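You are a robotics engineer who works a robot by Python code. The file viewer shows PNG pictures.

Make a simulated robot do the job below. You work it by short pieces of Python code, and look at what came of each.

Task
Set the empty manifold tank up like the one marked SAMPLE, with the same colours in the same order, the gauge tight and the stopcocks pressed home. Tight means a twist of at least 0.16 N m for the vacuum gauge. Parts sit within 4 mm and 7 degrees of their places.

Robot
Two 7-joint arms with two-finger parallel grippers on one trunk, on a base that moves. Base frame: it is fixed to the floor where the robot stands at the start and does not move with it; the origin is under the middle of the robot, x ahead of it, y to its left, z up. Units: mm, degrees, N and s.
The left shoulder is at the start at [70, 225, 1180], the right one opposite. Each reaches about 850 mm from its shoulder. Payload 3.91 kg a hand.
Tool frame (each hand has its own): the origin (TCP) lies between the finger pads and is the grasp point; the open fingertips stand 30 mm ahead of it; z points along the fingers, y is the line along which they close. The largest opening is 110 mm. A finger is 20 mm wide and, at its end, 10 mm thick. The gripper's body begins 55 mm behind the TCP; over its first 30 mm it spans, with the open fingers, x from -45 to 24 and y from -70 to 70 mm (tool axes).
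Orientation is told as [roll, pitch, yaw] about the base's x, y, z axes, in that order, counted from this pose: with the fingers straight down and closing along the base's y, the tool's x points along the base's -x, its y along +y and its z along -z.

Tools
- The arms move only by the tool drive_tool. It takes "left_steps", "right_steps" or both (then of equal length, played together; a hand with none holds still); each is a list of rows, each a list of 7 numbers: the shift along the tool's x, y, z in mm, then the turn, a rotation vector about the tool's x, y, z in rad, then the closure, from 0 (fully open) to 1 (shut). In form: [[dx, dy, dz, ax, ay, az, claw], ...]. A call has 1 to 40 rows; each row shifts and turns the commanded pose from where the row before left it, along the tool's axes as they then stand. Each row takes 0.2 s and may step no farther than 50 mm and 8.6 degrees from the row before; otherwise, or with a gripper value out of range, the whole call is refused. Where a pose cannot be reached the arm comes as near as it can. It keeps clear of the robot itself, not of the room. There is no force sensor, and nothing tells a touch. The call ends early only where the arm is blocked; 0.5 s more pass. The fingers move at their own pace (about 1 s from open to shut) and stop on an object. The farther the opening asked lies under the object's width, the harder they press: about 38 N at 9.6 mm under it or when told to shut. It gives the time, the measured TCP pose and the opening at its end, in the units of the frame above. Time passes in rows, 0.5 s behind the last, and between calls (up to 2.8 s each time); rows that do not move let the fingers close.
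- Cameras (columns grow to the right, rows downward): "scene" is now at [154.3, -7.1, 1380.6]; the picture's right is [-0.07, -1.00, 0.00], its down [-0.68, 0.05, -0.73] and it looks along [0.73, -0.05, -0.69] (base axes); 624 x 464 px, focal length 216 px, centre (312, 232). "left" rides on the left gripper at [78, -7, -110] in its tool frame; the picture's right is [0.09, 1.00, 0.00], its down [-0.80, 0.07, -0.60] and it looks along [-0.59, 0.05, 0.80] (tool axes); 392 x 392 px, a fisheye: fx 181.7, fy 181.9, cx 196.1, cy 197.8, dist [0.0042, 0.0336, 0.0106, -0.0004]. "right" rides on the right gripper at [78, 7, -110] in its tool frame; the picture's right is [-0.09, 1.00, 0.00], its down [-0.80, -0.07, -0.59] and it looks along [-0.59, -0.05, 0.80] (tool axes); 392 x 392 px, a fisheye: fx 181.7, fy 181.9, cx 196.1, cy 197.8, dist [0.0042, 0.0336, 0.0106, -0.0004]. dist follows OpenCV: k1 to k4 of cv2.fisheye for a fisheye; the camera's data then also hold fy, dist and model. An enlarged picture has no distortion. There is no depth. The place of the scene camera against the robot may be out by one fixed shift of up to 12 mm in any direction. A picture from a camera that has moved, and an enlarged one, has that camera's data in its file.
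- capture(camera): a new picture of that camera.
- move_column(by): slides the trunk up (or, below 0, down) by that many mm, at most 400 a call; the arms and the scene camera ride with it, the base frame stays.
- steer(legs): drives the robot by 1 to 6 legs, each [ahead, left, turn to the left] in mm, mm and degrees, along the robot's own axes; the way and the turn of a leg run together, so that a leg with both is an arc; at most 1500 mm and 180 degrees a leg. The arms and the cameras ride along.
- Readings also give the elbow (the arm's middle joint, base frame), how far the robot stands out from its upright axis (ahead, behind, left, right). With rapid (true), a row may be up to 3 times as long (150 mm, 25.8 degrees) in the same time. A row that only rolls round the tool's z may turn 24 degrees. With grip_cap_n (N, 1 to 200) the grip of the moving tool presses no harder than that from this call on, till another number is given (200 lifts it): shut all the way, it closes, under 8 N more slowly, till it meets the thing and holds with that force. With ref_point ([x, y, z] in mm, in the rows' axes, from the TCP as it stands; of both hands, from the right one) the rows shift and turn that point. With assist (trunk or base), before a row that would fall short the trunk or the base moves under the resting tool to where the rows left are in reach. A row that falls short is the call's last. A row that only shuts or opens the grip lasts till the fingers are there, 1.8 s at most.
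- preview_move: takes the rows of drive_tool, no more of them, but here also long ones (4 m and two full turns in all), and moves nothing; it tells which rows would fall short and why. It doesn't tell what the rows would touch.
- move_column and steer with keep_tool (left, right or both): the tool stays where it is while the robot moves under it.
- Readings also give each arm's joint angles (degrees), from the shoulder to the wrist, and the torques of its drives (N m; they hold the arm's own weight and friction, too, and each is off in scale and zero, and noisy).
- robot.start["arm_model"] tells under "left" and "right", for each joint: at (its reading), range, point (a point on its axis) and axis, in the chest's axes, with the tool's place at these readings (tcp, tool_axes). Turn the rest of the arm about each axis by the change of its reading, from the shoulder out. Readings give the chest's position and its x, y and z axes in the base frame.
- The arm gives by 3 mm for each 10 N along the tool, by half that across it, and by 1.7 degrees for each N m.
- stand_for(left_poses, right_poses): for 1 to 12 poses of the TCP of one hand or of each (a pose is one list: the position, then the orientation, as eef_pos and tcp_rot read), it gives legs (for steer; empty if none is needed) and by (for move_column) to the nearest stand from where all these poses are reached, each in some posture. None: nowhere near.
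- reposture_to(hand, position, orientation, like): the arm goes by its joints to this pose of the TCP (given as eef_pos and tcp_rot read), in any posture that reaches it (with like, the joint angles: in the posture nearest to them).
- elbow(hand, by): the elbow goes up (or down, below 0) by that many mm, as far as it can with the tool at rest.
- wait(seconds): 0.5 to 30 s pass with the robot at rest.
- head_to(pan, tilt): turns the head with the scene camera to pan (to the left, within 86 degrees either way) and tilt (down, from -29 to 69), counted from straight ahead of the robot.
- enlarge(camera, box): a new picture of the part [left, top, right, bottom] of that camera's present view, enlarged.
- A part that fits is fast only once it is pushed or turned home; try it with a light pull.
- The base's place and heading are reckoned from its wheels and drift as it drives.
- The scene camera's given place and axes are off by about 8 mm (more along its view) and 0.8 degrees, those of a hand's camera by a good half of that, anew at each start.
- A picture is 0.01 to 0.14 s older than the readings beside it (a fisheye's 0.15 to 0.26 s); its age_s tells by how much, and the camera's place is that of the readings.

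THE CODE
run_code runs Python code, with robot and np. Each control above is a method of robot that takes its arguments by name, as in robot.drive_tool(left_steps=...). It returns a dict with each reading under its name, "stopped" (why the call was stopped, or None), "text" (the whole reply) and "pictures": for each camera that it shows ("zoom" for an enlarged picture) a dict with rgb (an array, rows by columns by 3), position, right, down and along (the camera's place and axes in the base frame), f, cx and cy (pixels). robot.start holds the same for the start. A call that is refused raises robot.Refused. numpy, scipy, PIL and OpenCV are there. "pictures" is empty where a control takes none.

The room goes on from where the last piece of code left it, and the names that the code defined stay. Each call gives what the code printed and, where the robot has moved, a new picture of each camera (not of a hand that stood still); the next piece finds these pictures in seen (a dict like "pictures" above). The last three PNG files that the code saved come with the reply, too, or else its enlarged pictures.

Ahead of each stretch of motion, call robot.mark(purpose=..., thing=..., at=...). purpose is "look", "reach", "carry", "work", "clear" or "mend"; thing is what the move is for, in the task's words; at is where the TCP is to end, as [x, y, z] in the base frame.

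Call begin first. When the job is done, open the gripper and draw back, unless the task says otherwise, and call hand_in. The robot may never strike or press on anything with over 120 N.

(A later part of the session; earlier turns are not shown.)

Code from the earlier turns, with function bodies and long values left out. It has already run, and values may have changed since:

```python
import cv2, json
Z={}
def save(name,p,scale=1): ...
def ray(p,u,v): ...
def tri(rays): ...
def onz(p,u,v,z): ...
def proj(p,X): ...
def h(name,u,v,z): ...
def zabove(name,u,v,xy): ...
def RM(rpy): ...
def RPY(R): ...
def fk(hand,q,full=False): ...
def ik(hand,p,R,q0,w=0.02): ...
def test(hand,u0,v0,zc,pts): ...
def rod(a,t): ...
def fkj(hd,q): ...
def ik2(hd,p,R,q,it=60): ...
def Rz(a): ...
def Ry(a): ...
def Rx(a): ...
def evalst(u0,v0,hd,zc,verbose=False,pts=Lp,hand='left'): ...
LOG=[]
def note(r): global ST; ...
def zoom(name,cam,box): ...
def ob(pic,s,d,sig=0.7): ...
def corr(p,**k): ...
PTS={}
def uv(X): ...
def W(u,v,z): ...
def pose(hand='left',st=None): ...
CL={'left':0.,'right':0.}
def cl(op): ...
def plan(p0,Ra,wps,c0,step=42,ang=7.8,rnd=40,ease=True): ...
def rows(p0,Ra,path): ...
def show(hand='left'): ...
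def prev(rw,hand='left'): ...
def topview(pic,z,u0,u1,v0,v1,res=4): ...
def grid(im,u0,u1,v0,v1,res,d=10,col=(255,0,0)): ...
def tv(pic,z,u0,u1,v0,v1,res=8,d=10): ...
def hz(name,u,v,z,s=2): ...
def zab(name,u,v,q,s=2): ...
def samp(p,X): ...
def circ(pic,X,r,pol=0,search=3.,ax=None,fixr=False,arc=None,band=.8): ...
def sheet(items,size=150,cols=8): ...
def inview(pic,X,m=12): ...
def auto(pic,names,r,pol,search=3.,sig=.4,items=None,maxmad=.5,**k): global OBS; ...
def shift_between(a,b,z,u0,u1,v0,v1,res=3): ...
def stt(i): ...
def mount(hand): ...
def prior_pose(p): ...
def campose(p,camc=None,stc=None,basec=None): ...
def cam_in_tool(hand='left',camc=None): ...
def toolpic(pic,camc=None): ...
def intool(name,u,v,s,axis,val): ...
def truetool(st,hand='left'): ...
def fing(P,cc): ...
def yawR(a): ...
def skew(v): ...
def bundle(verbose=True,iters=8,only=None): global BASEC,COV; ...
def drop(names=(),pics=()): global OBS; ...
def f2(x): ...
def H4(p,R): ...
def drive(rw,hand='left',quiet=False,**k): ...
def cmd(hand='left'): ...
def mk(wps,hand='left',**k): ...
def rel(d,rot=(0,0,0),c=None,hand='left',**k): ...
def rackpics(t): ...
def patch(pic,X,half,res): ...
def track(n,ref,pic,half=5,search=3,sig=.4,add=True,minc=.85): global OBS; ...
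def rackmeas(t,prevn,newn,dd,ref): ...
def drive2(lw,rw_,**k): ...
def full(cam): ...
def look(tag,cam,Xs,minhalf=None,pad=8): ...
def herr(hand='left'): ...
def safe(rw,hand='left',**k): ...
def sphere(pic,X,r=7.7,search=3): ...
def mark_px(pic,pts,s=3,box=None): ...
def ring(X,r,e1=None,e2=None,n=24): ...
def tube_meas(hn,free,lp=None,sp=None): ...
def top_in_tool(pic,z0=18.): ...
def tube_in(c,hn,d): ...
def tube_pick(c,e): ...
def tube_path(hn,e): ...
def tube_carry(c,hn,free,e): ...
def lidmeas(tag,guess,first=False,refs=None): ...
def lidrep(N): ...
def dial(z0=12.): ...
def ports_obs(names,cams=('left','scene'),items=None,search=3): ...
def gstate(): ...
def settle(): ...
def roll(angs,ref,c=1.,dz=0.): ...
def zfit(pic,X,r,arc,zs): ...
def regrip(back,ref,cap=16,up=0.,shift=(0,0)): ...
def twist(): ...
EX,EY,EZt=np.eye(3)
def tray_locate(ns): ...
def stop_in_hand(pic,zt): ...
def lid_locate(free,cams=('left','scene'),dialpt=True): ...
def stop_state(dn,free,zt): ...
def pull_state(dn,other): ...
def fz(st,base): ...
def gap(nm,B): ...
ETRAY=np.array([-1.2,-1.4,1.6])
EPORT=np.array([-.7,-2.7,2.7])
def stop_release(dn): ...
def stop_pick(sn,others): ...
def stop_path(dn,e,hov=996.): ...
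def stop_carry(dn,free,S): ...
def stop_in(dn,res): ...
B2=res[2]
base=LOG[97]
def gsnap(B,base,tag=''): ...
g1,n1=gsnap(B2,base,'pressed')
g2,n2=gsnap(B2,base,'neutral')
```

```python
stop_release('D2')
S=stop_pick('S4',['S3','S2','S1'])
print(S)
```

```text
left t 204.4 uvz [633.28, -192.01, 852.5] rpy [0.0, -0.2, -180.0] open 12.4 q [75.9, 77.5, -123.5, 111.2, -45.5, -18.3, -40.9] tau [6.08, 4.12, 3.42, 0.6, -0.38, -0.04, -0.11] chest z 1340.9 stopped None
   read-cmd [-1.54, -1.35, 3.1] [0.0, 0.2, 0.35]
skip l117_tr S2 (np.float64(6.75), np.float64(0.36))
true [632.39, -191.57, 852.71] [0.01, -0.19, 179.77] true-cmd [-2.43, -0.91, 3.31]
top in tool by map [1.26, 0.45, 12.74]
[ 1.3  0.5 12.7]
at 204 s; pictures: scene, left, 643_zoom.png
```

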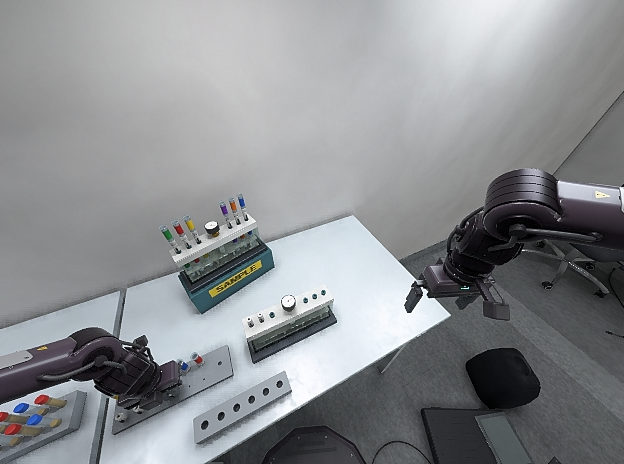

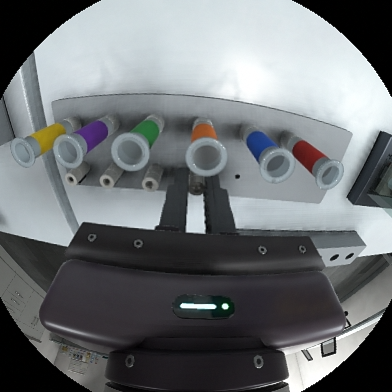

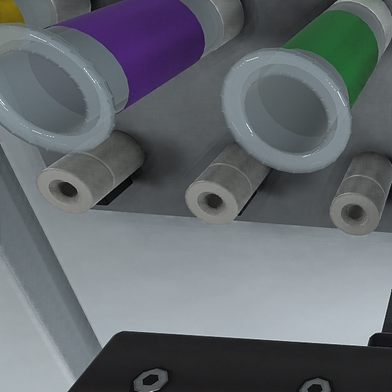

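```python
def stop_carry(dn,free,S):
    robot.mark(purpose='carry',thing='stopcock',at=(PTS[dn]+[0,0,37]).tolist())
    if safe(mk(stop_path(dn,EPORT,985+S[2]),step=38,rnd=16)) is None:return None
    settle();k=len(LOG)-1;nm='l%d_in'%k;zoom(nm,'left',[163,140,229,206])
    lid_locate(free);T,B,mads,im=stop_in_hand(nm,S[2]);P,R=truetool(k);tip=B+(B-T)*9/26
    c=circ(nm,PTS[dn],7,0,1.5,fixr=True,arc=np.arange(-100,101,5.),band=.6)
    d=uv(P+R@tip-c['X']);print('top',f2(T),'bottom',f2(B),mads,'port seen at',f2(uv(c['X']-PTS[dn])),'tip-port',f2(d))
    r2=look('t','right',[PTS[dn]+[0,0,10]],minhalf=22)
    save('a',np.hstack([cv2.resize(im,(600,600)),mark_px(r2,ring(PTS[dn],7)+[P+R@(B+(B-T)*t/26) for t in range(0,10,3)],5,(PTS[dn]+[0,0,5],600))]))
    return d,T,B
EPORT=np.array([-1.0,-2.7,2.6])
res=stop_carry('D3',['D4','D5','D6'],S)
```

```text
left t 207.6 uvz [662.45, -493.82, 997.4] rpy [-0.1, -0.2, -179.9] open 12.3 q [97.2, 27.0, -113.4, 103.2, -69.0, 1.7, 7.3] tau [14.14, 0.07, 5.96, -1.78, -0.11, -0.03, -0.06] chest z 1339.3 stopped None
   read-cmd [-1.5, -2.67, 2.26] [0.1, 0.2, 0.45]
stc {'left': [0.03, -0.25, 0.18, -0.02, -0.01, 0.05], 'scene': [-0.0, 0.04, -0.09, -0.01, 0.0, -0.0]}
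true [661.88, -493.64, 997.62] [-0.13, -0.16, 179.81] true-cmd [-2.07, -2.5, 2.47]
top [1.25, 0.01, 12.74] bottom [1.64, 0.01, 38.74] (np.float64(0.11), np.float64(0.1)) port seen at [0.02, 0.1, 0.0] tip-port [0.56, 0.19, 2.69]
at 208 s; pictures: scene, left, a.png
```

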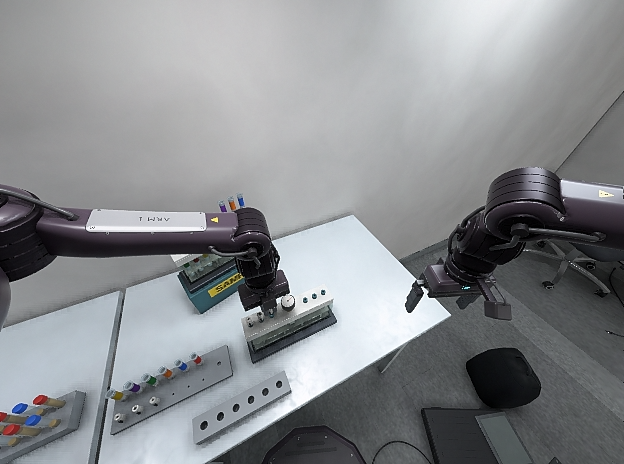

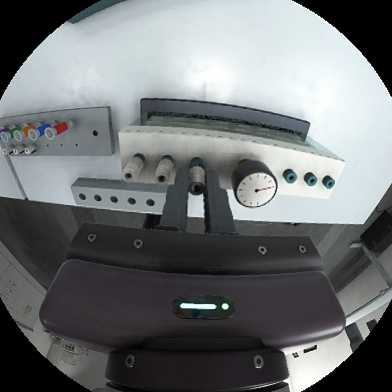

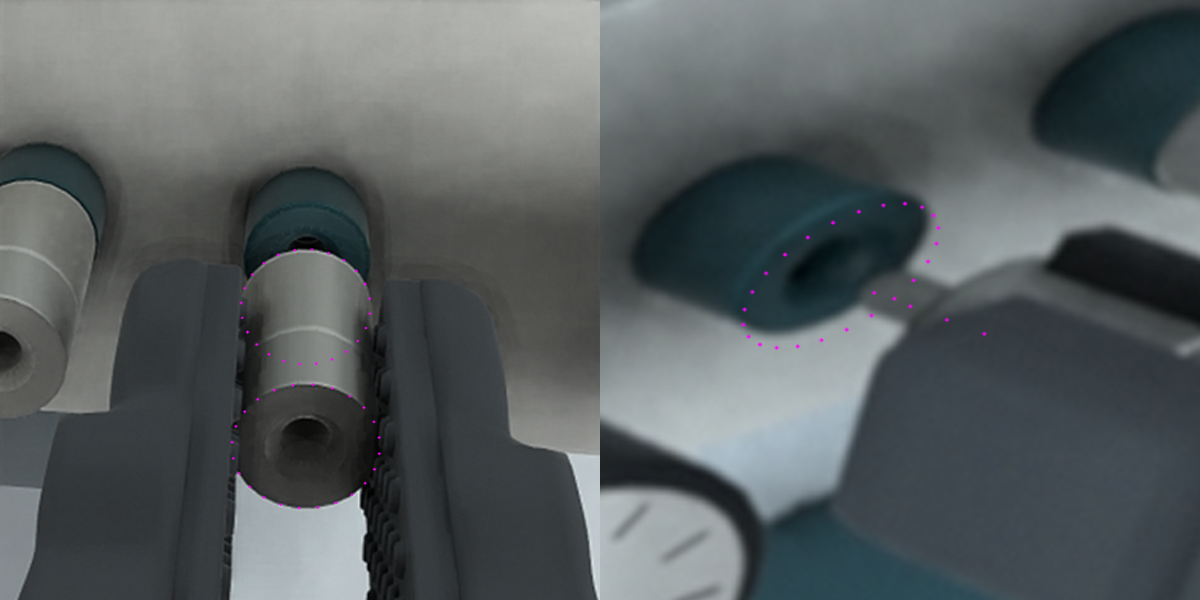

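```python
def stop_in(dn,res,press=12.5):
    d,T,B=res;base=ST;p,R=cmd();h=d[2]+9
    robot.mark(purpose='work',thing='stopcock',at=(PTS[dn]+[0,0,37]).tolist())
    path=[(p+W(-d[0],-d[1],-z),R,1.) for z in (1.,3.,6.,h-2,h+1,h+4.5,h+8,h+press-1.5,h+press)]
    drive(rows(p,R,path));settle()
    g1,n1=gsnap(B,base,'pressed')
    if abs(g1[0])>.9:save('a',Z[n1]['rgb'],2);return False
    drive([[0,0,z,0,0,0,1.] for z in (-4,-4,-(press-10.),-1.2,-.7,-.5)]);settle()
    g2,n2=gsnap(B,base,'pull')
    save('b',np.hstack([Z[n1]['rgb'],Z[n2]['rgb']]),1.5)
    return abs(g2[0]-g1[0])<.3
ok=stop_in('D3',res);print(ok)
```

```text
left t 210.0 uvz [661.15, -494.37, 986.6] rpy [0.1, 0.0, 179.9] open 12.3 q [95.5, 26.3, -114.0, 101.5, -67.8, 0.7, 6.2] tau [4.28, -0.49, -1.33, -2.98, 0.68, -0.8, -0.12] chest z 1339.6 stopped None
   read-cmd [-2.24, -3.03, 15.65] [-0.1, 0.0, 0.25]
pressed gap [-0.35, -0.02] slip -0.12 F [4.25, -4.31, -31.85] [4.08, -4.28, -33.05] read-cmd [-2.28, -3.12, 15.65]
left t 211.8 uvz [661.56, -494.43, 986.7] rpy [0.1, -0.5, 179.7] open 12.3 q [95.6, 26.8, -113.8, 102.2, -68.0, 0.8, 6.4] tau [15.26, 1.76, 5.55, -2.78, -0.7, -0.43, -0.1] chest z 1338.8 stopped None
   read-cmd [-1.83, -3.09, 2.85] [-0.1, 0.5, 0.05]
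pull gap [-0.38, -0.02] slip -0.06 F [3.03, 1.39, -0.27] [2.83, 1.37, -0.69] read-cmd [-1.93, -3.05, 2.85]
True
at 212 s; pictures: scene, left, b.png
```

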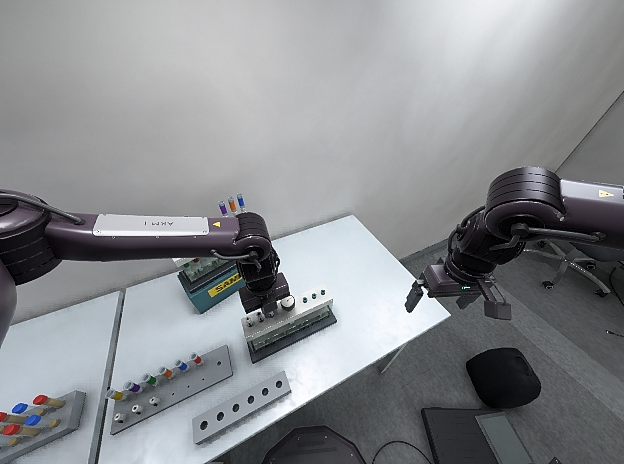

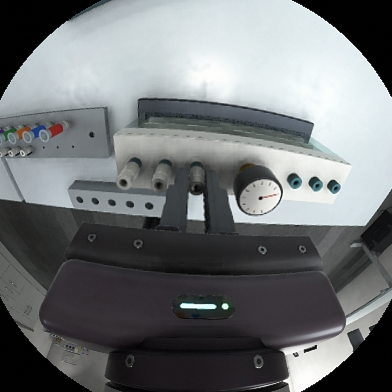

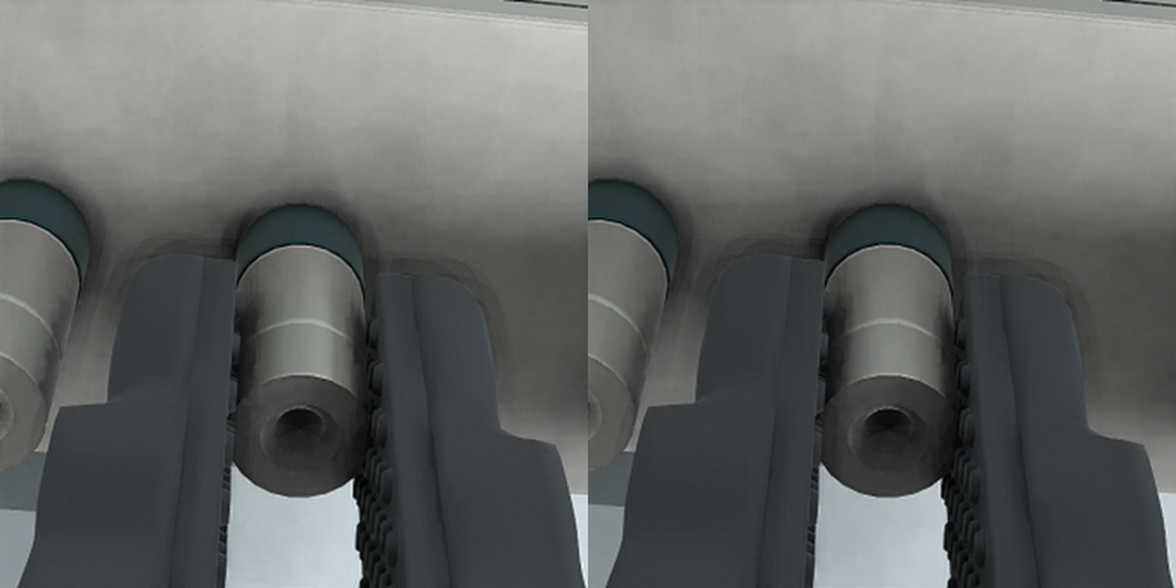

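```python
drive([[0,0,-.9,0,0,0,1.]]);settle()
g3,n3=gsnap(res[2],LOG[119] if False else [s for s in LOG if abs(s.get('time',0)-208.1)<.6][-1],'pull')
if abs(g3[0]+.37)<.25:
    stop_release('D3')
    S=stop_pick('S3',['S2','S1'])
```

```text
left t 212.6 uvz [661.56, -494.43, 986.8] rpy [0.1, -0.4, 179.8] open 12.3 q [95.6, 26.8, -113.8, 102.2, -68.0, 0.8, 6.4] tau [16.28, 2.2, 6.63, -2.47, -0.98, -0.28, -0.11] chest z 1338.9 stopped None
   read-cmd [-1.83, -3.09, 2.05] [-0.1, 0.4, 0.15]
pull gap [-0.42, -0.0] slip -0.08 F [2.54, 1.93, 1.92] [2.11, 2.51, 3.89] read-cmd [-0.61, -3.26, 0.45]
left t 218.7 uvz [632.65, -153.8, 851.2] rpy [-0.1, -0.2, 179.8] open 12.4 q [77.2, 83.4, -125.3, 110.3, -44.2, -16.6, -47.7] tau [4.96, 2.95, 3.41, 0.21, -0.17, 0.05, -0.06] chest z 1338.0 stopped None
   read-cmd [-2.35, -1.18, 1.8] [0.1, 0.2, 0.15]
skip l127_tr S2 (np.float64(6.75), np.float64(0.37))
skip l127_tr S1 (np.float64(6.75), np.float64(0.54))
true [631.71, -153.55, 850.95] [-0.19, -0.09, 179.68] true-cmd [-3.3, -0.93, 1.55]
top in tool by map [2.12, 0.5, 11.0]
at 219 s; pictures: scene, left, 667_zoom.png, 672_zoom.png
```

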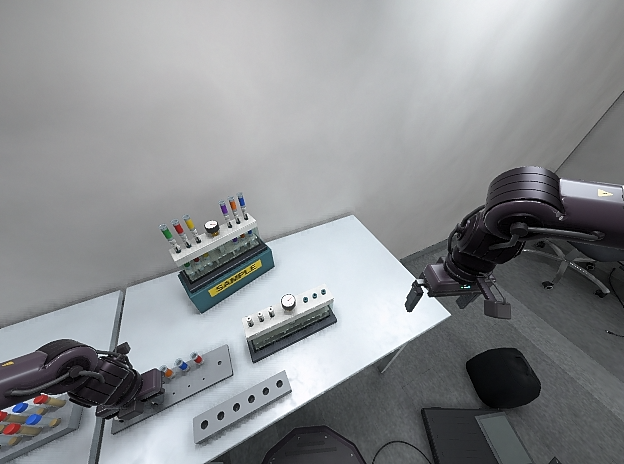

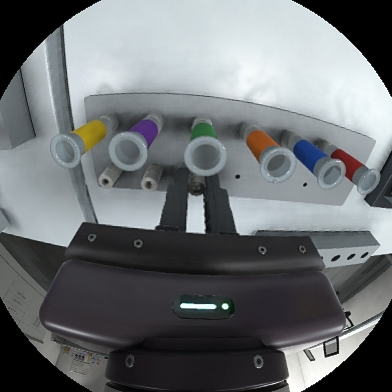

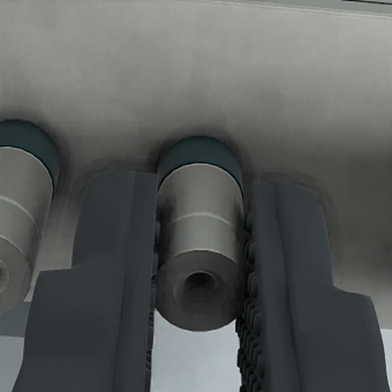

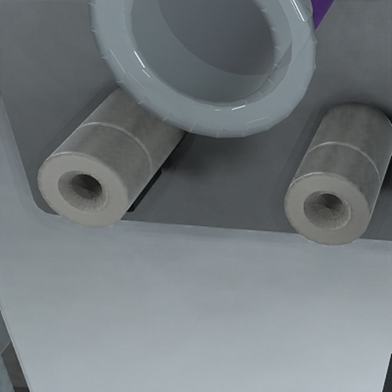

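```python
EPORT=np.array([-1.3,-2.6,2.6])
res=stop_carry('D4',['D5','D6'],S)
```

```text
left t 222.7 uvz [663.91, -596.44, 995.0] rpy [0.2, 0.0, 179.8] open 12.4 q [95.7, 7.9, -113.0, 83.8, -68.2, 7.8, 8.1] tau [15.82, 1.44, 6.02, -2.47, -0.12, -0.02, -0.09] chest z 1341.0 stopped None
   read-cmd [0.23, -1.21, 1.6] [-0.2, 0.0, 0.15]
stc {'left': [-0.38, 0.55, -0.77, -0.02, -0.0, 0.0], 'scene': [0.05, 0.01, -0.04, 0.0, 0.0, -0.01]}
true [663.66, -595.42, 996.53] [0.1, -0.09, 179.62] true-cmd [-0.02, -0.2, 3.13]
top [2.01, -0.03, 11.0] bottom [2.2, 0.03, 37.0] (np.float64(0.14), np.float64(0.09)) port seen at [-0.2, -0.11, 0.0] tip-port [3.66, 2.37, 3.33]
at 223 s; pictures: scene, left, a.png
```

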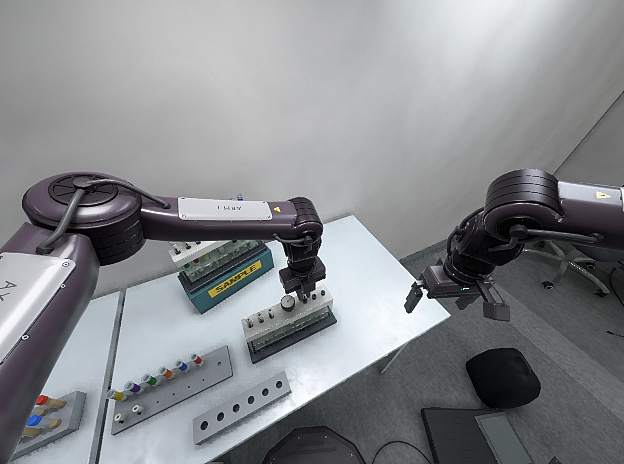

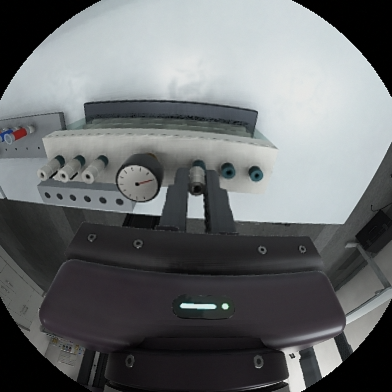

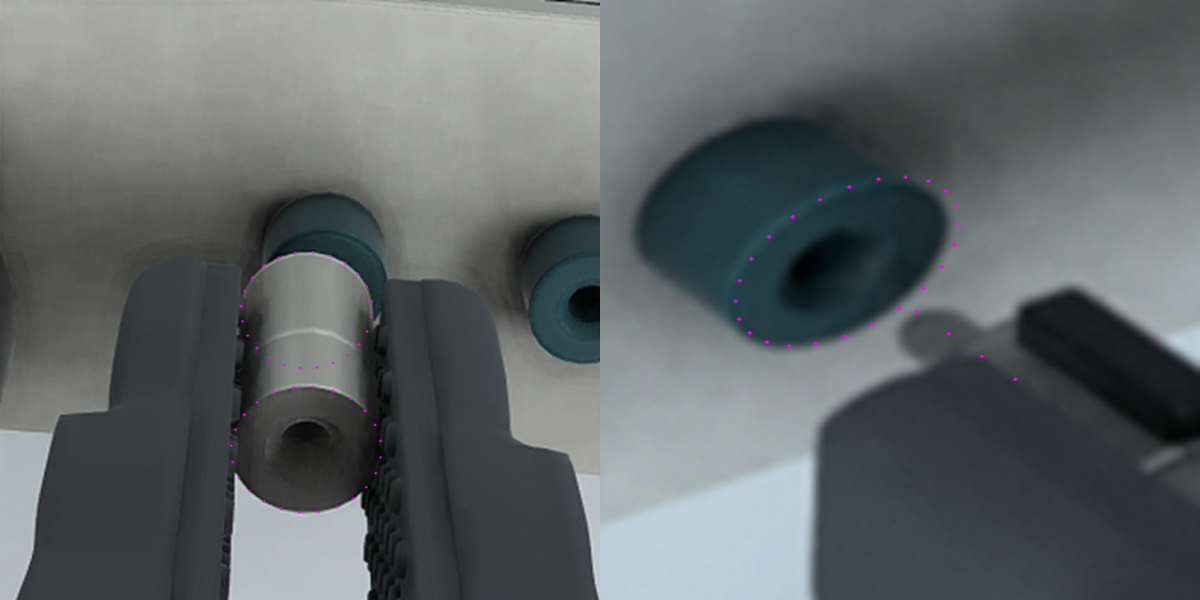

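```python
def stop_meas(dn,free,S):
    k=len(LOG)-1;nm='l%d_in'%k;zoom(nm,'left',[163,140,229,206])
    lid_locate(free);T,B,mads,im=stop_in_hand(nm,S[2]);P,R=truetool(k);tip=B+(B-T)*9/26
    c=circ(nm,PTS[dn],7,0,1.5,fixr=True,arc=np.arange(-100,101,5.),band=.6)
    d=uv(P+R@tip-c['X']);print('top',f2(T),'bottom',f2(B),mads,'port seen at',f2(uv(c['X']-PTS[dn])),'tip-port',f2(d))
    r2=look('t','right',[PTS[dn]+[0,0,10]],minhalf=22)
    save('a',np.hstack([cv2.resize(im,(600,600)),mark_px(r2,ring(PTS[dn],7)+[P+R@(B+(B-T)*t/26) for t in range(0,10,3)],5,(PTS[dn]+[0,0,5],600))]))
    return d,T,B
d=res[0]
drive(rel([-d[0],-d[1],-1.0]));settle()
res=stop_meas('D4',['D5','D6'],S)
```

```text
left t 223.8 uvz [660.46, -597.52, 994.3] rpy [0.2, 0.0, 179.8] open 12.4 q [95.5, 7.5, -112.9, 83.9, -68.3, 7.5, 8.6] tau [15.72, 0.26, 6.12, -3.05, -0.19, 0.14, -0.1] chest z 1341.0 stopped None
   read-cmd [0.44, 0.08, 1.9] [-0.2, 0.0, 0.15]
stc {'left': [-0.33, 0.0, -0.59, 0.03, -0.0, -0.08], 'scene': [0.08, -0.0, -0.01, 0.0, 0.01, -0.01]}
true [659.35, -598.73, 994.94] [0.08, -0.12, 179.64] true-cmd [-0.67, -1.13, 2.54]
top [2.01, -0.03, 11.0] bottom [2.2, 0.02, 37.0] (np.float64(0.13), np.float64(0.08)) port seen at [-0.0, 0.02, 0.0] tip-port [-0.83, -1.01, 1.74]
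at 224 s; pictures: scene, left, a.png
```

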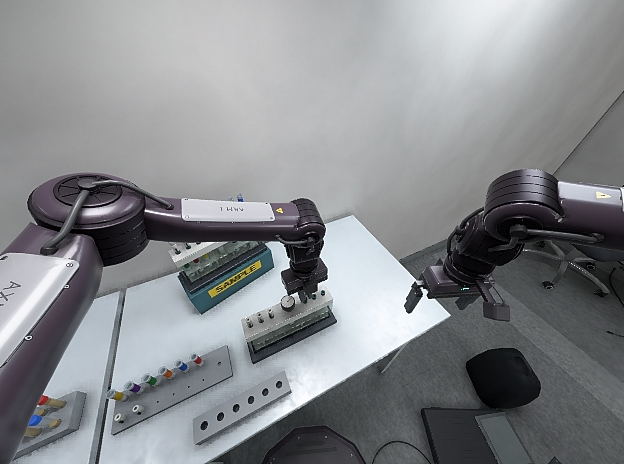

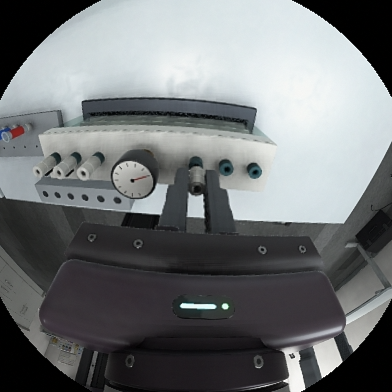

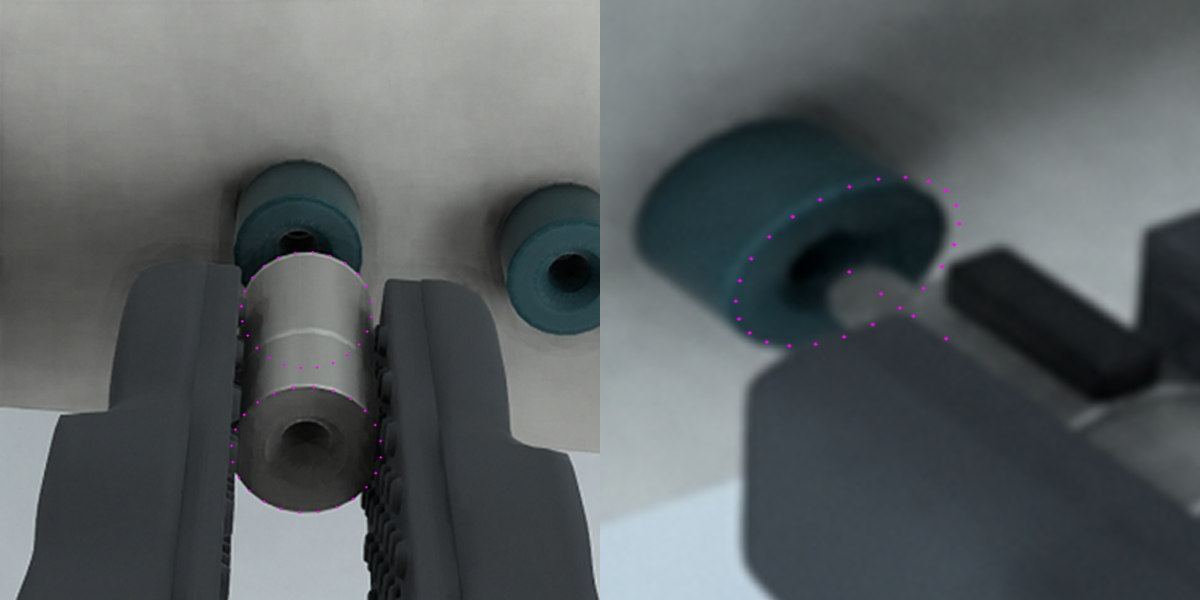

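```python
def stop_in(dn,res,press=12.5,pull=.9):
    global base
    d,T,B=res;base=ST;p,R=cmd();h=d[2]+9
    robot.mark(purpose='work',thing='stopcock',at=(PTS[dn]+[0,0,37]).tolist())
    path=[(p+W(-d[0],-d[1],-z),R,1.) for z in (.8,2.5,5.5,h-2,h+1,h+4.5,h+8,h+press-1.5,h+press)]
    drive(rows(p,R,path));settle()
    g1,n1=gsnap(B,base,'pressed')
    if abs(g1[0])>1.2:save('a',Z[n1]['rgb'],2);return False
    drive([[0,0,z,0,0,0,1.] for z in (-4,-4,-(press-10.),-1.3,-.7-pull/2,-pull/2)]);settle()
    g2,n2=gsnap(B,base,'pull')
    save('b',np.hstack([Z[n1]['rgb'],Z[n2]['rgb']]),1.5)
    return abs(g2[0]-g1[0])<.3
ok=stop_in('D4',res);print(ok)
```

```text
left t 226.1 uvz [660.69, -599.34, 984.0] rpy [0.2, 0.1, 179.8] open 12.4 q [93.9, 6.6, -113.7, 81.7, -67.4, 7.0, 7.6] tau [5.91, -0.67, -0.38, -2.39, 1.26, -0.41, -0.17] chest z 1342.0 stopped None
   read-cmd [-0.16, -2.76, 14.84] [-0.2, -0.1, 0.15]
pressed gap [-0.26, 0.03] slip -0.03 F [2.62, -5.91, -27.49] [2.05, -5.78, -28.85] read-cmd [-0.07, -2.79, 14.84]
left t 228.0 uvz [660.97, -599.45, 984.1] rpy [0.1, -0.1, 179.9] open 12.4 q [94.1, 7.1, -113.4, 82.7, -67.7, 6.8, 8.1] tau [15.87, 0.96, 6.18, -2.92, -0.02, -0.1, -0.1] chest z 1341.3 stopped None
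   read-cmd [0.12, -2.87, 1.54] [-0.1, 0.1, 0.25]
pull gap [-0.22, 0.04] slip -0.09 F [0.69, -0.09, 0.98] [0.74, -0.76, -0.46] read-cmd [0.12, -2.87, 1.54]
True
at 229 s; pictures: scene, left, b.png
```

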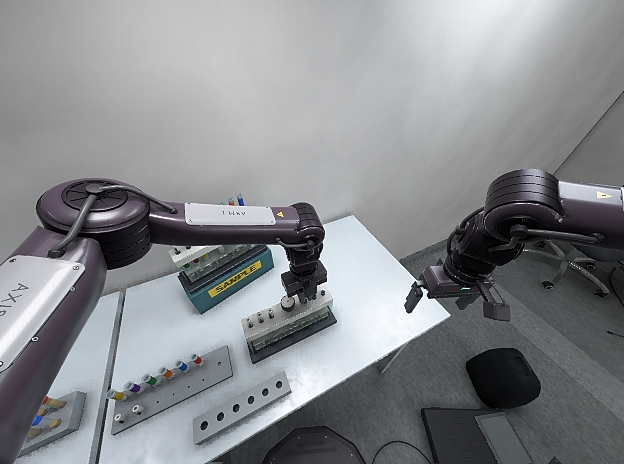

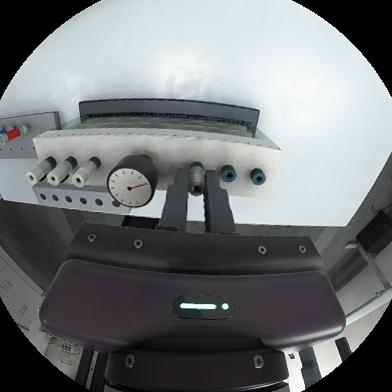

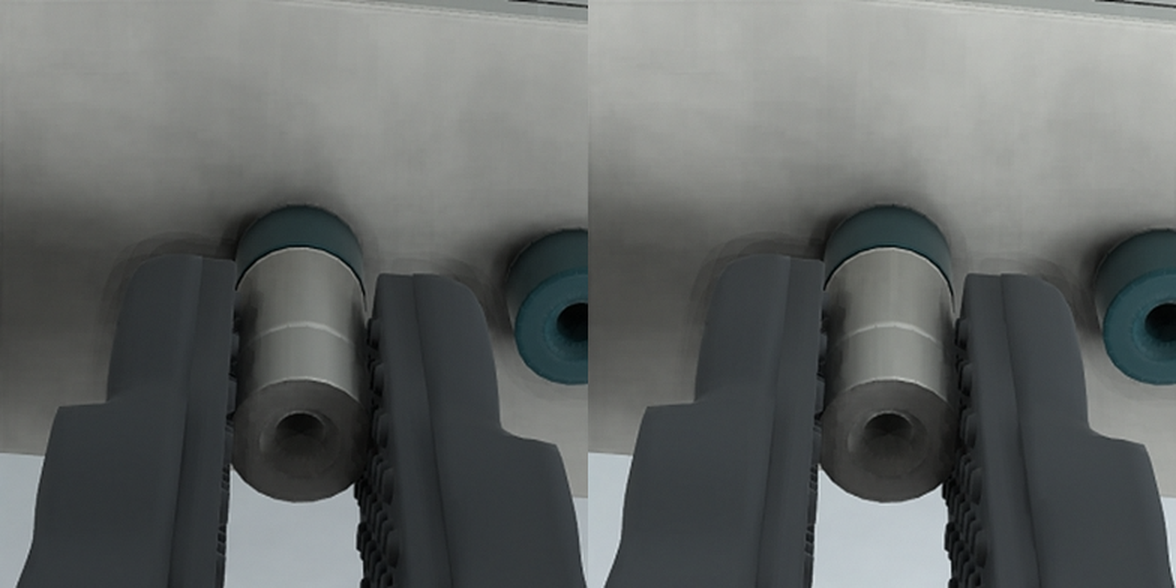

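```python
drive([[0,0,-.6,0,0,0,1.]]);settle()
g3,n3=gsnap(res[2],base,'pull')
if abs(g3[0]+.24)<.25:
    stop_release('D4')
    ETRAY=np.array([-2.2,-1.0,2.0])
    S=stop_pick('S2',['S1'])
```

```text
left t 228.9 uvz [661.1, -599.4, 984.1] rpy [0.1, -0.1, 179.9] open 12.4 q [94.1, 7.1, -113.3, 82.7, -67.7, 6.8, 8.1] tau [17.69, 0.96, 6.89, -2.87, -0.35, -0.08, -0.08] chest z 1341.4 stopped None
   read-cmd [0.25, -2.81, 0.94] [-0.1, 0.1, 0.25]
pull gap [-0.21, 0.04] slip -0.09 F [1.0, -0.43, 3.02] [0.63, 0.49, 4.1] read-cmd [0.25, -2.81, 1.14]
left t 235.7 uvz [632.14, -115.84, 850.9] rpy [0.1, -0.2, 179.8] open 12.7 q [82.5, 87.8, -131.7, 107.6, -42.4, -13.4, -54.2] tau [4.72, 2.65, 3.81, 0.31, -0.25, -0.01, -0.06] chest z 1339.8 stopped None
   read-cmd [-4.07, -0.82, 1.9] [-0.1, 0.2, 0.15]
skip l139_tr S1 (np.float64(6.75), np.float64(0.97))
true [631.5, -115.42, 850.67] [-0.02, -0.33, 179.76] true-cmd [-4.71, -0.41, 1.67]
top in tool by map [2.58, 0.59, 10.74]
at 236 s; pictures: scene, left, 708_zoom.png, 713_zoom.png
```

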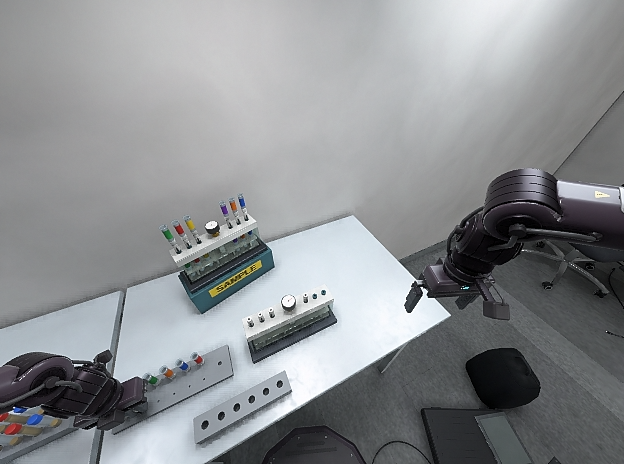

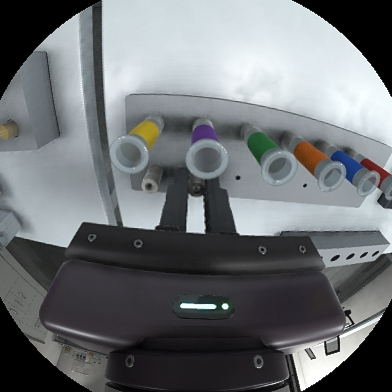

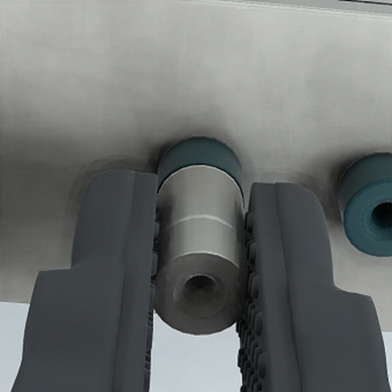

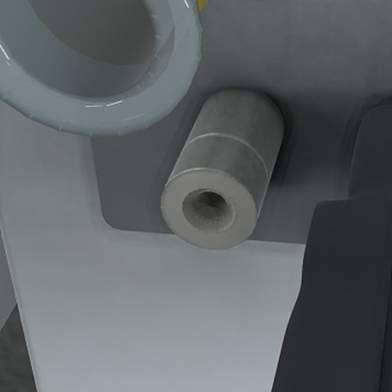

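```python
EPORT=np.array([-0.3+S[0]+.2,-0.6,2.8])
res=stop_carry('D5',['D6'],S)
```

```text
left t 240.6 uvz [658.97, -628.95, 996.0] rpy [0.0, -0.2, 179.8] open 12.7 q [96.2, 0.9, -114.9, 76.9, -66.8, 11.6, 8.9] tau [16.3, 1.14, 5.43, -3.33, -0.14, 0.16, -0.08] chest z 1340.7 stopped None
   read-cmd [-0.74, -1.71, 3.06] [0.0, 0.2, 0.15]
stc {'left': [-0.18, -0.39, 0.12, 0.01, -0.01, 0.01], 'scene': [0.02, 0.02, -0.06, 0.0, 0.0, -0.01]}
true [658.02, -628.95, 995.05] [-0.02, -0.28, 179.67] true-cmd [-1.7, -1.7, 2.11]
top [1.09, -0.05, 10.74] bottom [1.42, 0.14, 36.74] (np.float64(0.22), np.float64(0.12)) port seen at [-0.01, -0.03, 0.0] tip-port [-2.85, -1.27, 2.06]
at 241 s; pictures: scene, left, a.png
```

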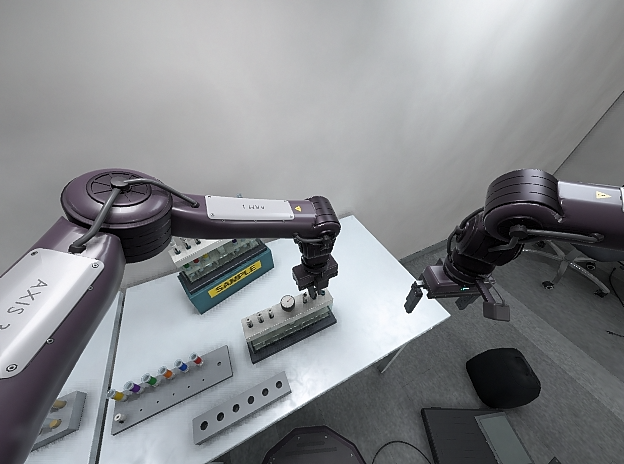

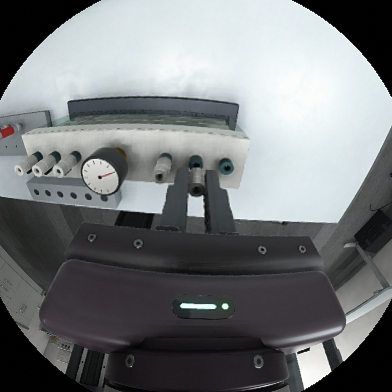

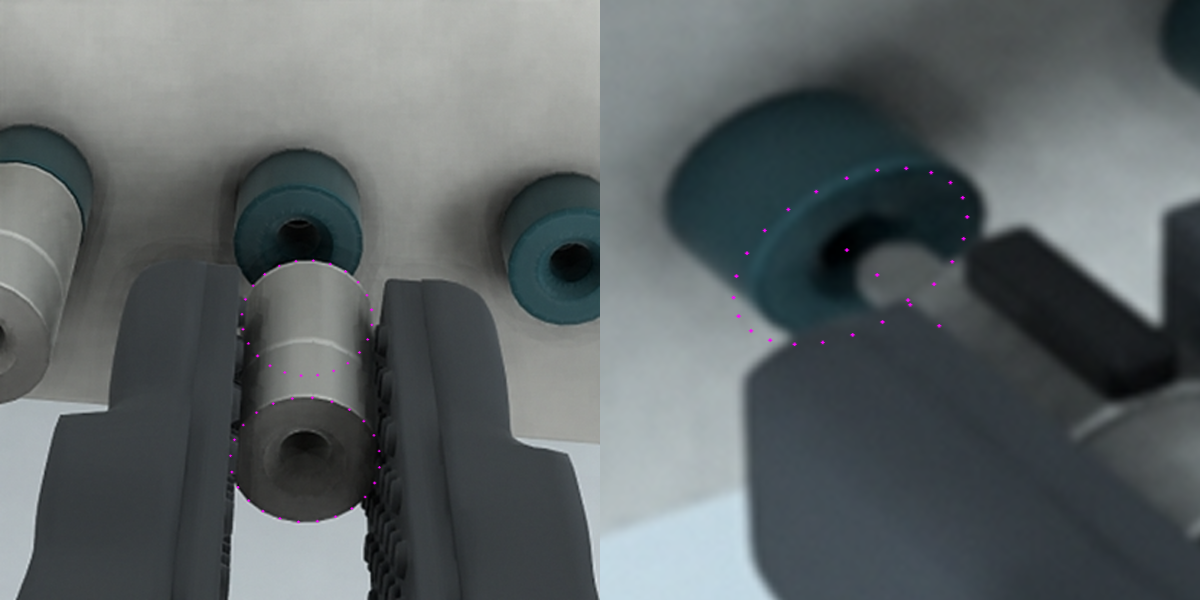

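```python
def zfit(nm,z0):
    p=toolpic(nm)
    t=circ(p,np.array([1,0,z0]),6.75,0,3,ax=(EX,EY),fixr=False,arc=np.r_[np.arange(-60,61,3.),np.arange(120,241,3.)],band=.5)
    o=p['position'];X=o+(t['X']-o)*6.75/t['r']
    return f2(X),round(t['r'],3),round(t['mad'],2)
for nm in [n for n in Z if n.endswith('_in') and Z[n]['cam']=='left' and Z[n]['st']>80]:
    try:print(nm,zfit(nm,11.))
    except Exception as e:print(nm,'x')
```

```text
l81_in ([0.55, -0.03, 10.42], np.float64(6.783), np.float64(0.11))
l83_in ([0.58, -0.04, 10.39], np.float64(6.785), np.float64(0.25))
l85_in ([0.57, -0.04, 10.39], np.float64(6.785), np.float64(0.23))
l87_in ([0.55, -0.03, 10.42], np.float64(6.783), np.float64(0.21))
l89_in ([0.38, -0.03, 10.58], np.float64(6.774), np.float64(0.19))
l91_in ([0.42, -0.02, 10.56], np.float64(6.775), np.float64(0.19))
l93_in ([0.42, -0.02, 10.55], np.float64(6.776), np.float64(0.21))
l97_in ([0.94, -0.07, 10.57], np.float64(6.774), np.float64(0.13))
l99_in ([0.85, -0.07, 10.65], np.float64(6.77), np.float64(0.16))
l101_in ([0.66, -0.04, 10.85], np.float64(6.758), np.float64(0.18))
l103_in ([0.78, -0.05, 10.64], np.float64(6.771), np.float64(0.19))
l105_in ([0.77, -0.03, 10.6], np.float64(6.773), np.float64(0.2))
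l107_in ([0.78, -0.03, 10.61], np.float64(6.772), np.float64(0.21))
l109_in ([0.78, -0.03, 10.62], np.float64(6.771), np.float64(0.19))
l111_in ([0.81, -0.03, 10.57], np.float64(6.774), np.float64(0.18))
l113_in ([0.9, -0.05, 10.41], np.float64(6.784), np.float64(0.17))
l115_in ([0.77, -0.03, 10.55], np.float64(6.776), np.float64(0.18))
l119_in ([1.36, -0.02, 12.58], np.float64(6.662), np.float64(0.13))
l121_in ([1.83, -0.04, 12.03], np.float64(6.692), np.float64(0.1))
l123_in ([1.76, -0.02, 12.09], np.float64(6.689), np.float64(0.11))
l125_in ([1.87, -0.02, 11.96], np.float64(6.696), np.float64(0.1))
l129_in ([2.26, -0.06, 10.62], np.float64(6.771), np.float64(0.12))
l131_in ([2.26, -0.06, 10.62], np.float64(6.772), np.float64(0.12))
l133_in ([2.2, -0.04, 10.68], np.float64(6.768), np.float64(0.14))
l135_in ([2.22, -0.03, 10.62], np.float64(6.771), np.float64(0.12))
l137_in ([2.24, -0.03, 10.61], np.float64(6.772), np.float64(0.12))
l141_in ([1.53, -0.1, 10.1], np.float64(6.802), np.float64(0.14))
at 241 s; pictures: none, as the robot has not moved
```

```python
S[2]=10.5
d=res[0]
drive(rel([-d[0]*.85,-d[1]*.85,-.5]));settle()
res=stop_meas('D5',['D6'],S)
if np.hypot(*res[0][:2])<1.4:
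    ok=stop_in('D5',res,press=13.,pull=1.2);print(ok)
```

```text
left t 241.7 uvz [661.95, -627.46, 993.3] rpy [0.0, -0.2, 179.8] open 12.7 q [96.2, 1.1, -115.1, 76.7, -66.7, 11.7, 8.6] tau [15.68, 1.47, 5.29, -3.24, -0.07, 0.03, -0.1] chest z 1340.7 stopped None
   read-cmd [-0.19, -1.3, 0.86] [0.0, 0.2, 0.15]
stc {'left': [0.2, 0.36, -0.35, -0.01, 0.01, 0.01], 'scene': [0.02, 0.0, -0.02, 0.0, 0.0, -0.01]}
true [660.45, -627.35, 993.87] [-0.0, -0.32, 179.7] true-cmd [-1.69, -1.19, 1.44]
top [1.26, -0.07, 10.5] bottom [1.55, 0.15, 36.5] (np.float64(0.17), np.float64(0.09)) port seen at [-0.02, -0.02, 0.0] tip-port [-0.33, 0.28, 1.13]
left t 244.1 uvz [661.71, -628.33, 983.9] rpy [0.1, -0.1, 179.9] open 12.6 q [95.2, -0.1, -117.0, 74.7, -64.8, 12.1, 8.2] tau [5.89, 0.35, -1.35, -2.81, 0.68, -0.67, -0.11] chest z 1342.9 stopped None
   read-cmd [-0.76, -1.89, 14.59] [-0.1, 0.1, 0.25]
pressed gap [-0.21, 0.05] slip -0.12 F [4.25, -3.74, -27.75] [3.41, -3.92, -28.95] read-cmd [-0.67, -1.93, 14.59]
left t 246.1 uvz [662.22, -629.19, 985.7] rpy [0.1, -0.4, -180.0] open 12.6 q [95.7, 0.6, -116.5, 76.2, -65.2, 11.8, 8.7] tau [18.04, 2.14, 6.33, -3.76, -0.21, -0.22, -0.14] chest z 1340.5 stopped None
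   read-cmd [-0.24, -2.75, 2.19] [-0.1, 0.4, 0.35]
pull gap [-0.19, 0.11] slip -0.15 F [1.42, -0.47, 2.68] [1.3, 0.01, 3.63] read-cmd [-0.24, -2.75, 2.19]
True
at 247 s; pictures: scene, left, a.png, b.png
```

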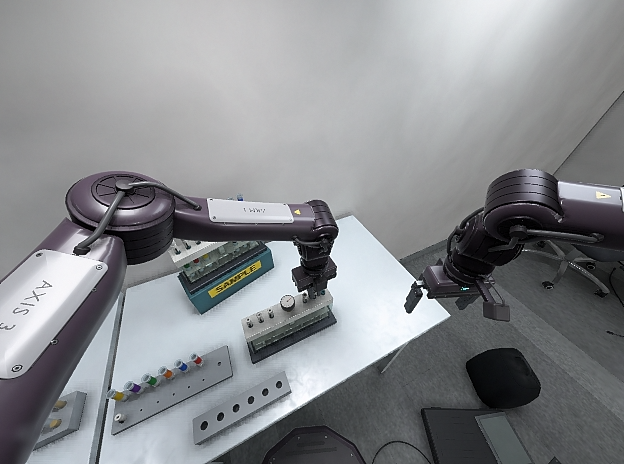

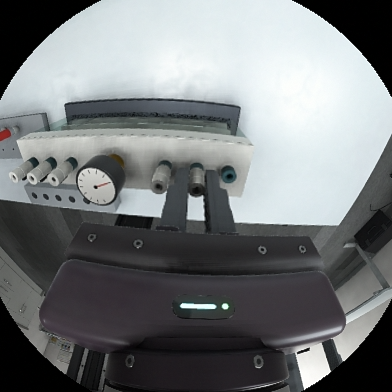

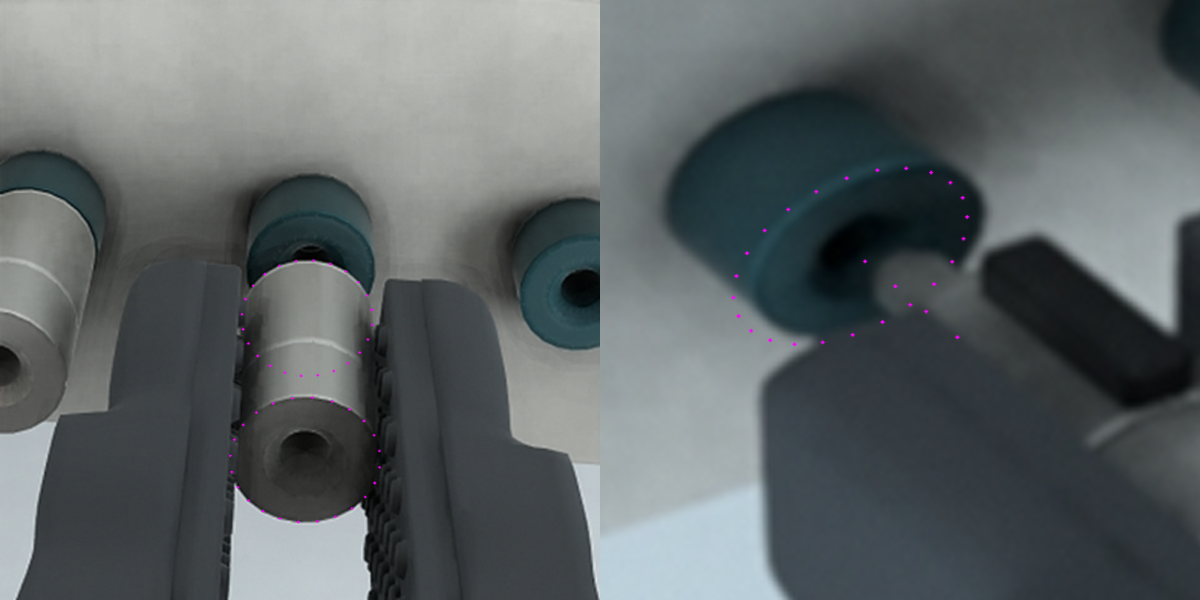

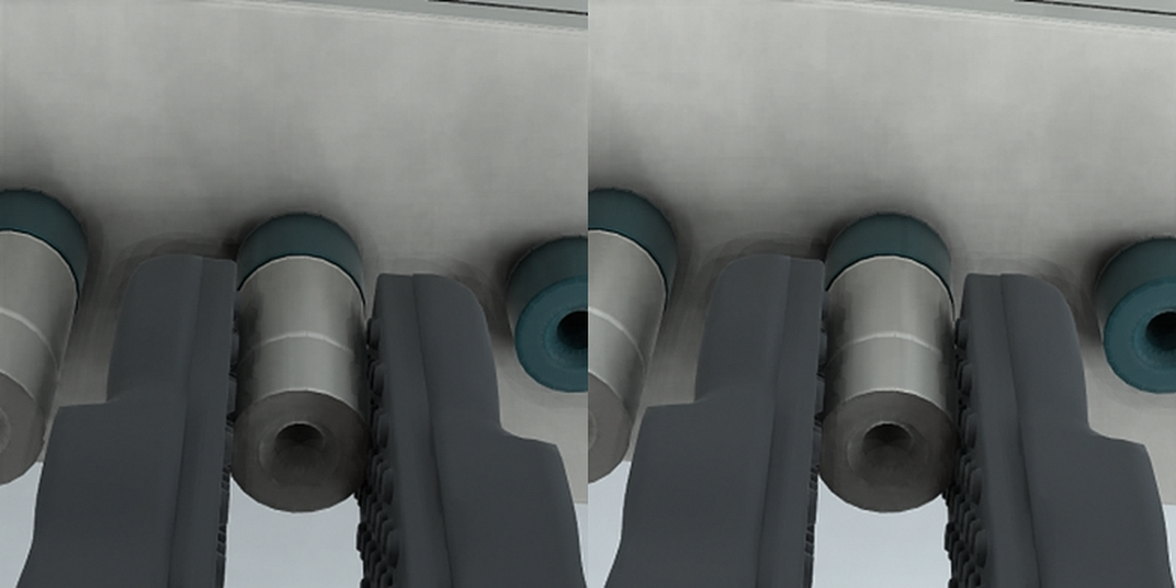

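```python
stop_release('D5')
ETRAY=np.array([-3.3,-0.7,1.8])
S=stop_pick('S1',[])
```

```text
left t 252.6 uvz [636.8, -77.06, 851.4] rpy [-0.3, -0.3, 179.7] open 12.5 q [82.9, 92.1, -131.6, 104.6, -42.4, -10.9, -60.4] tau [2.86, 1.41, 3.21, -0.01, -0.14, 0.09, -0.03] chest z 1341.5 stopped None
   read-cmd [-0.72, 0.26, 2.2] [0.3, 0.3, 0.05]
Traceback (most recent call last):
  File "code96", line 15, in stop_pick
    e=tray_locate(others);P,R=truetool(len(LOG)-1);S=R.T@(PTS[sn]-P);print('top in tool by map',f2(S));return S
  File "code88", line 7, in tray_locate
    bundle(verbose=False,iters=4);return herr()
                                         ~~~~^^
  File "code47", line 7, in herr
    P,R=truetool(len(LOG)-1,hand);e=uv(P-cmd(hand)[0]);print('true',f2(uv(P)),f2(RPY(RT.T@R)),'true-cmd',f2(e));return e
        ~~~~~~~~^^^^^^^^^^^^^^^^^
  File "code32", line 37, in truetool
    p=[q for q in Z.values() if q['cam']==hand and q['st']==st][0];o,R=campose(p);mo,mR=cam_in_tool(hand);Rt=R@mR.T;return o-Rt@mo,Rt
      ~~~~~~~~~~~~~~~~~~~~~~~~~~~~~~~~~~~~~~~~~~~~~~~~~~~~~~~~~^^^
IndexError: list index out of range
at 253 s; pictures: scene, left
```

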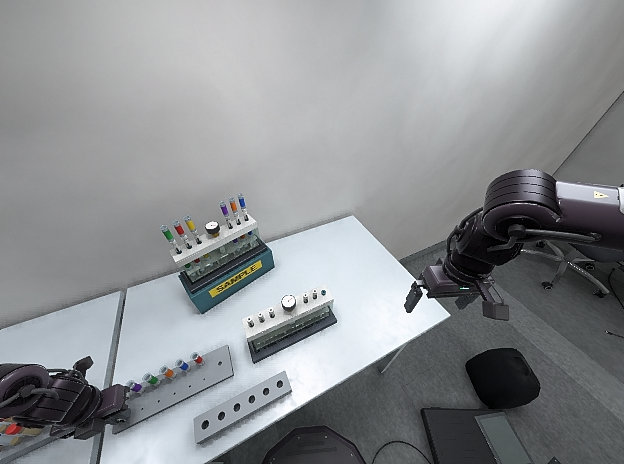

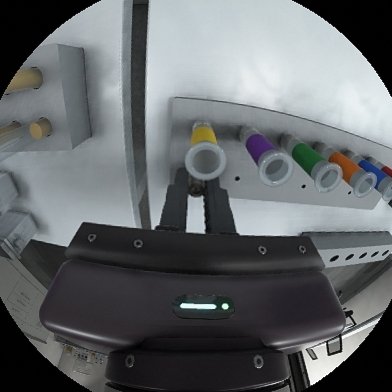

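```python
k=len(LOG)-1;nm='l%d_in'%k;zoom(nm,'left',[163,140,229,206])
P,R=truetool(k);S=R.T@(PTS['S1']-P);print(f2(S));print(zfit(nm,11.))
zoom('l%d_c1'%k,'left',[170,110,250,190]);zoom('l%d_c2'%k,'left',[230,115,310,195]);zoom('l%d_c3'%k,'left',[280,120,392,232])
save('a',np.hstack([Z[nm]['rgb'],Z['l%d_c1'%k]['rgb']]),1.6)
save('b',np.hstack([Z['l%d_c2'%k]['rgb'],Z['l%d_c3'%k]['rgb']]),1.6)
```

```text
[-1.04, 1.16, 12.38]
([-0.32, -0.13, 12.13], np.float64(6.687), np.float64(0.21))
at 253 s; pictures: a.png, b.png
```

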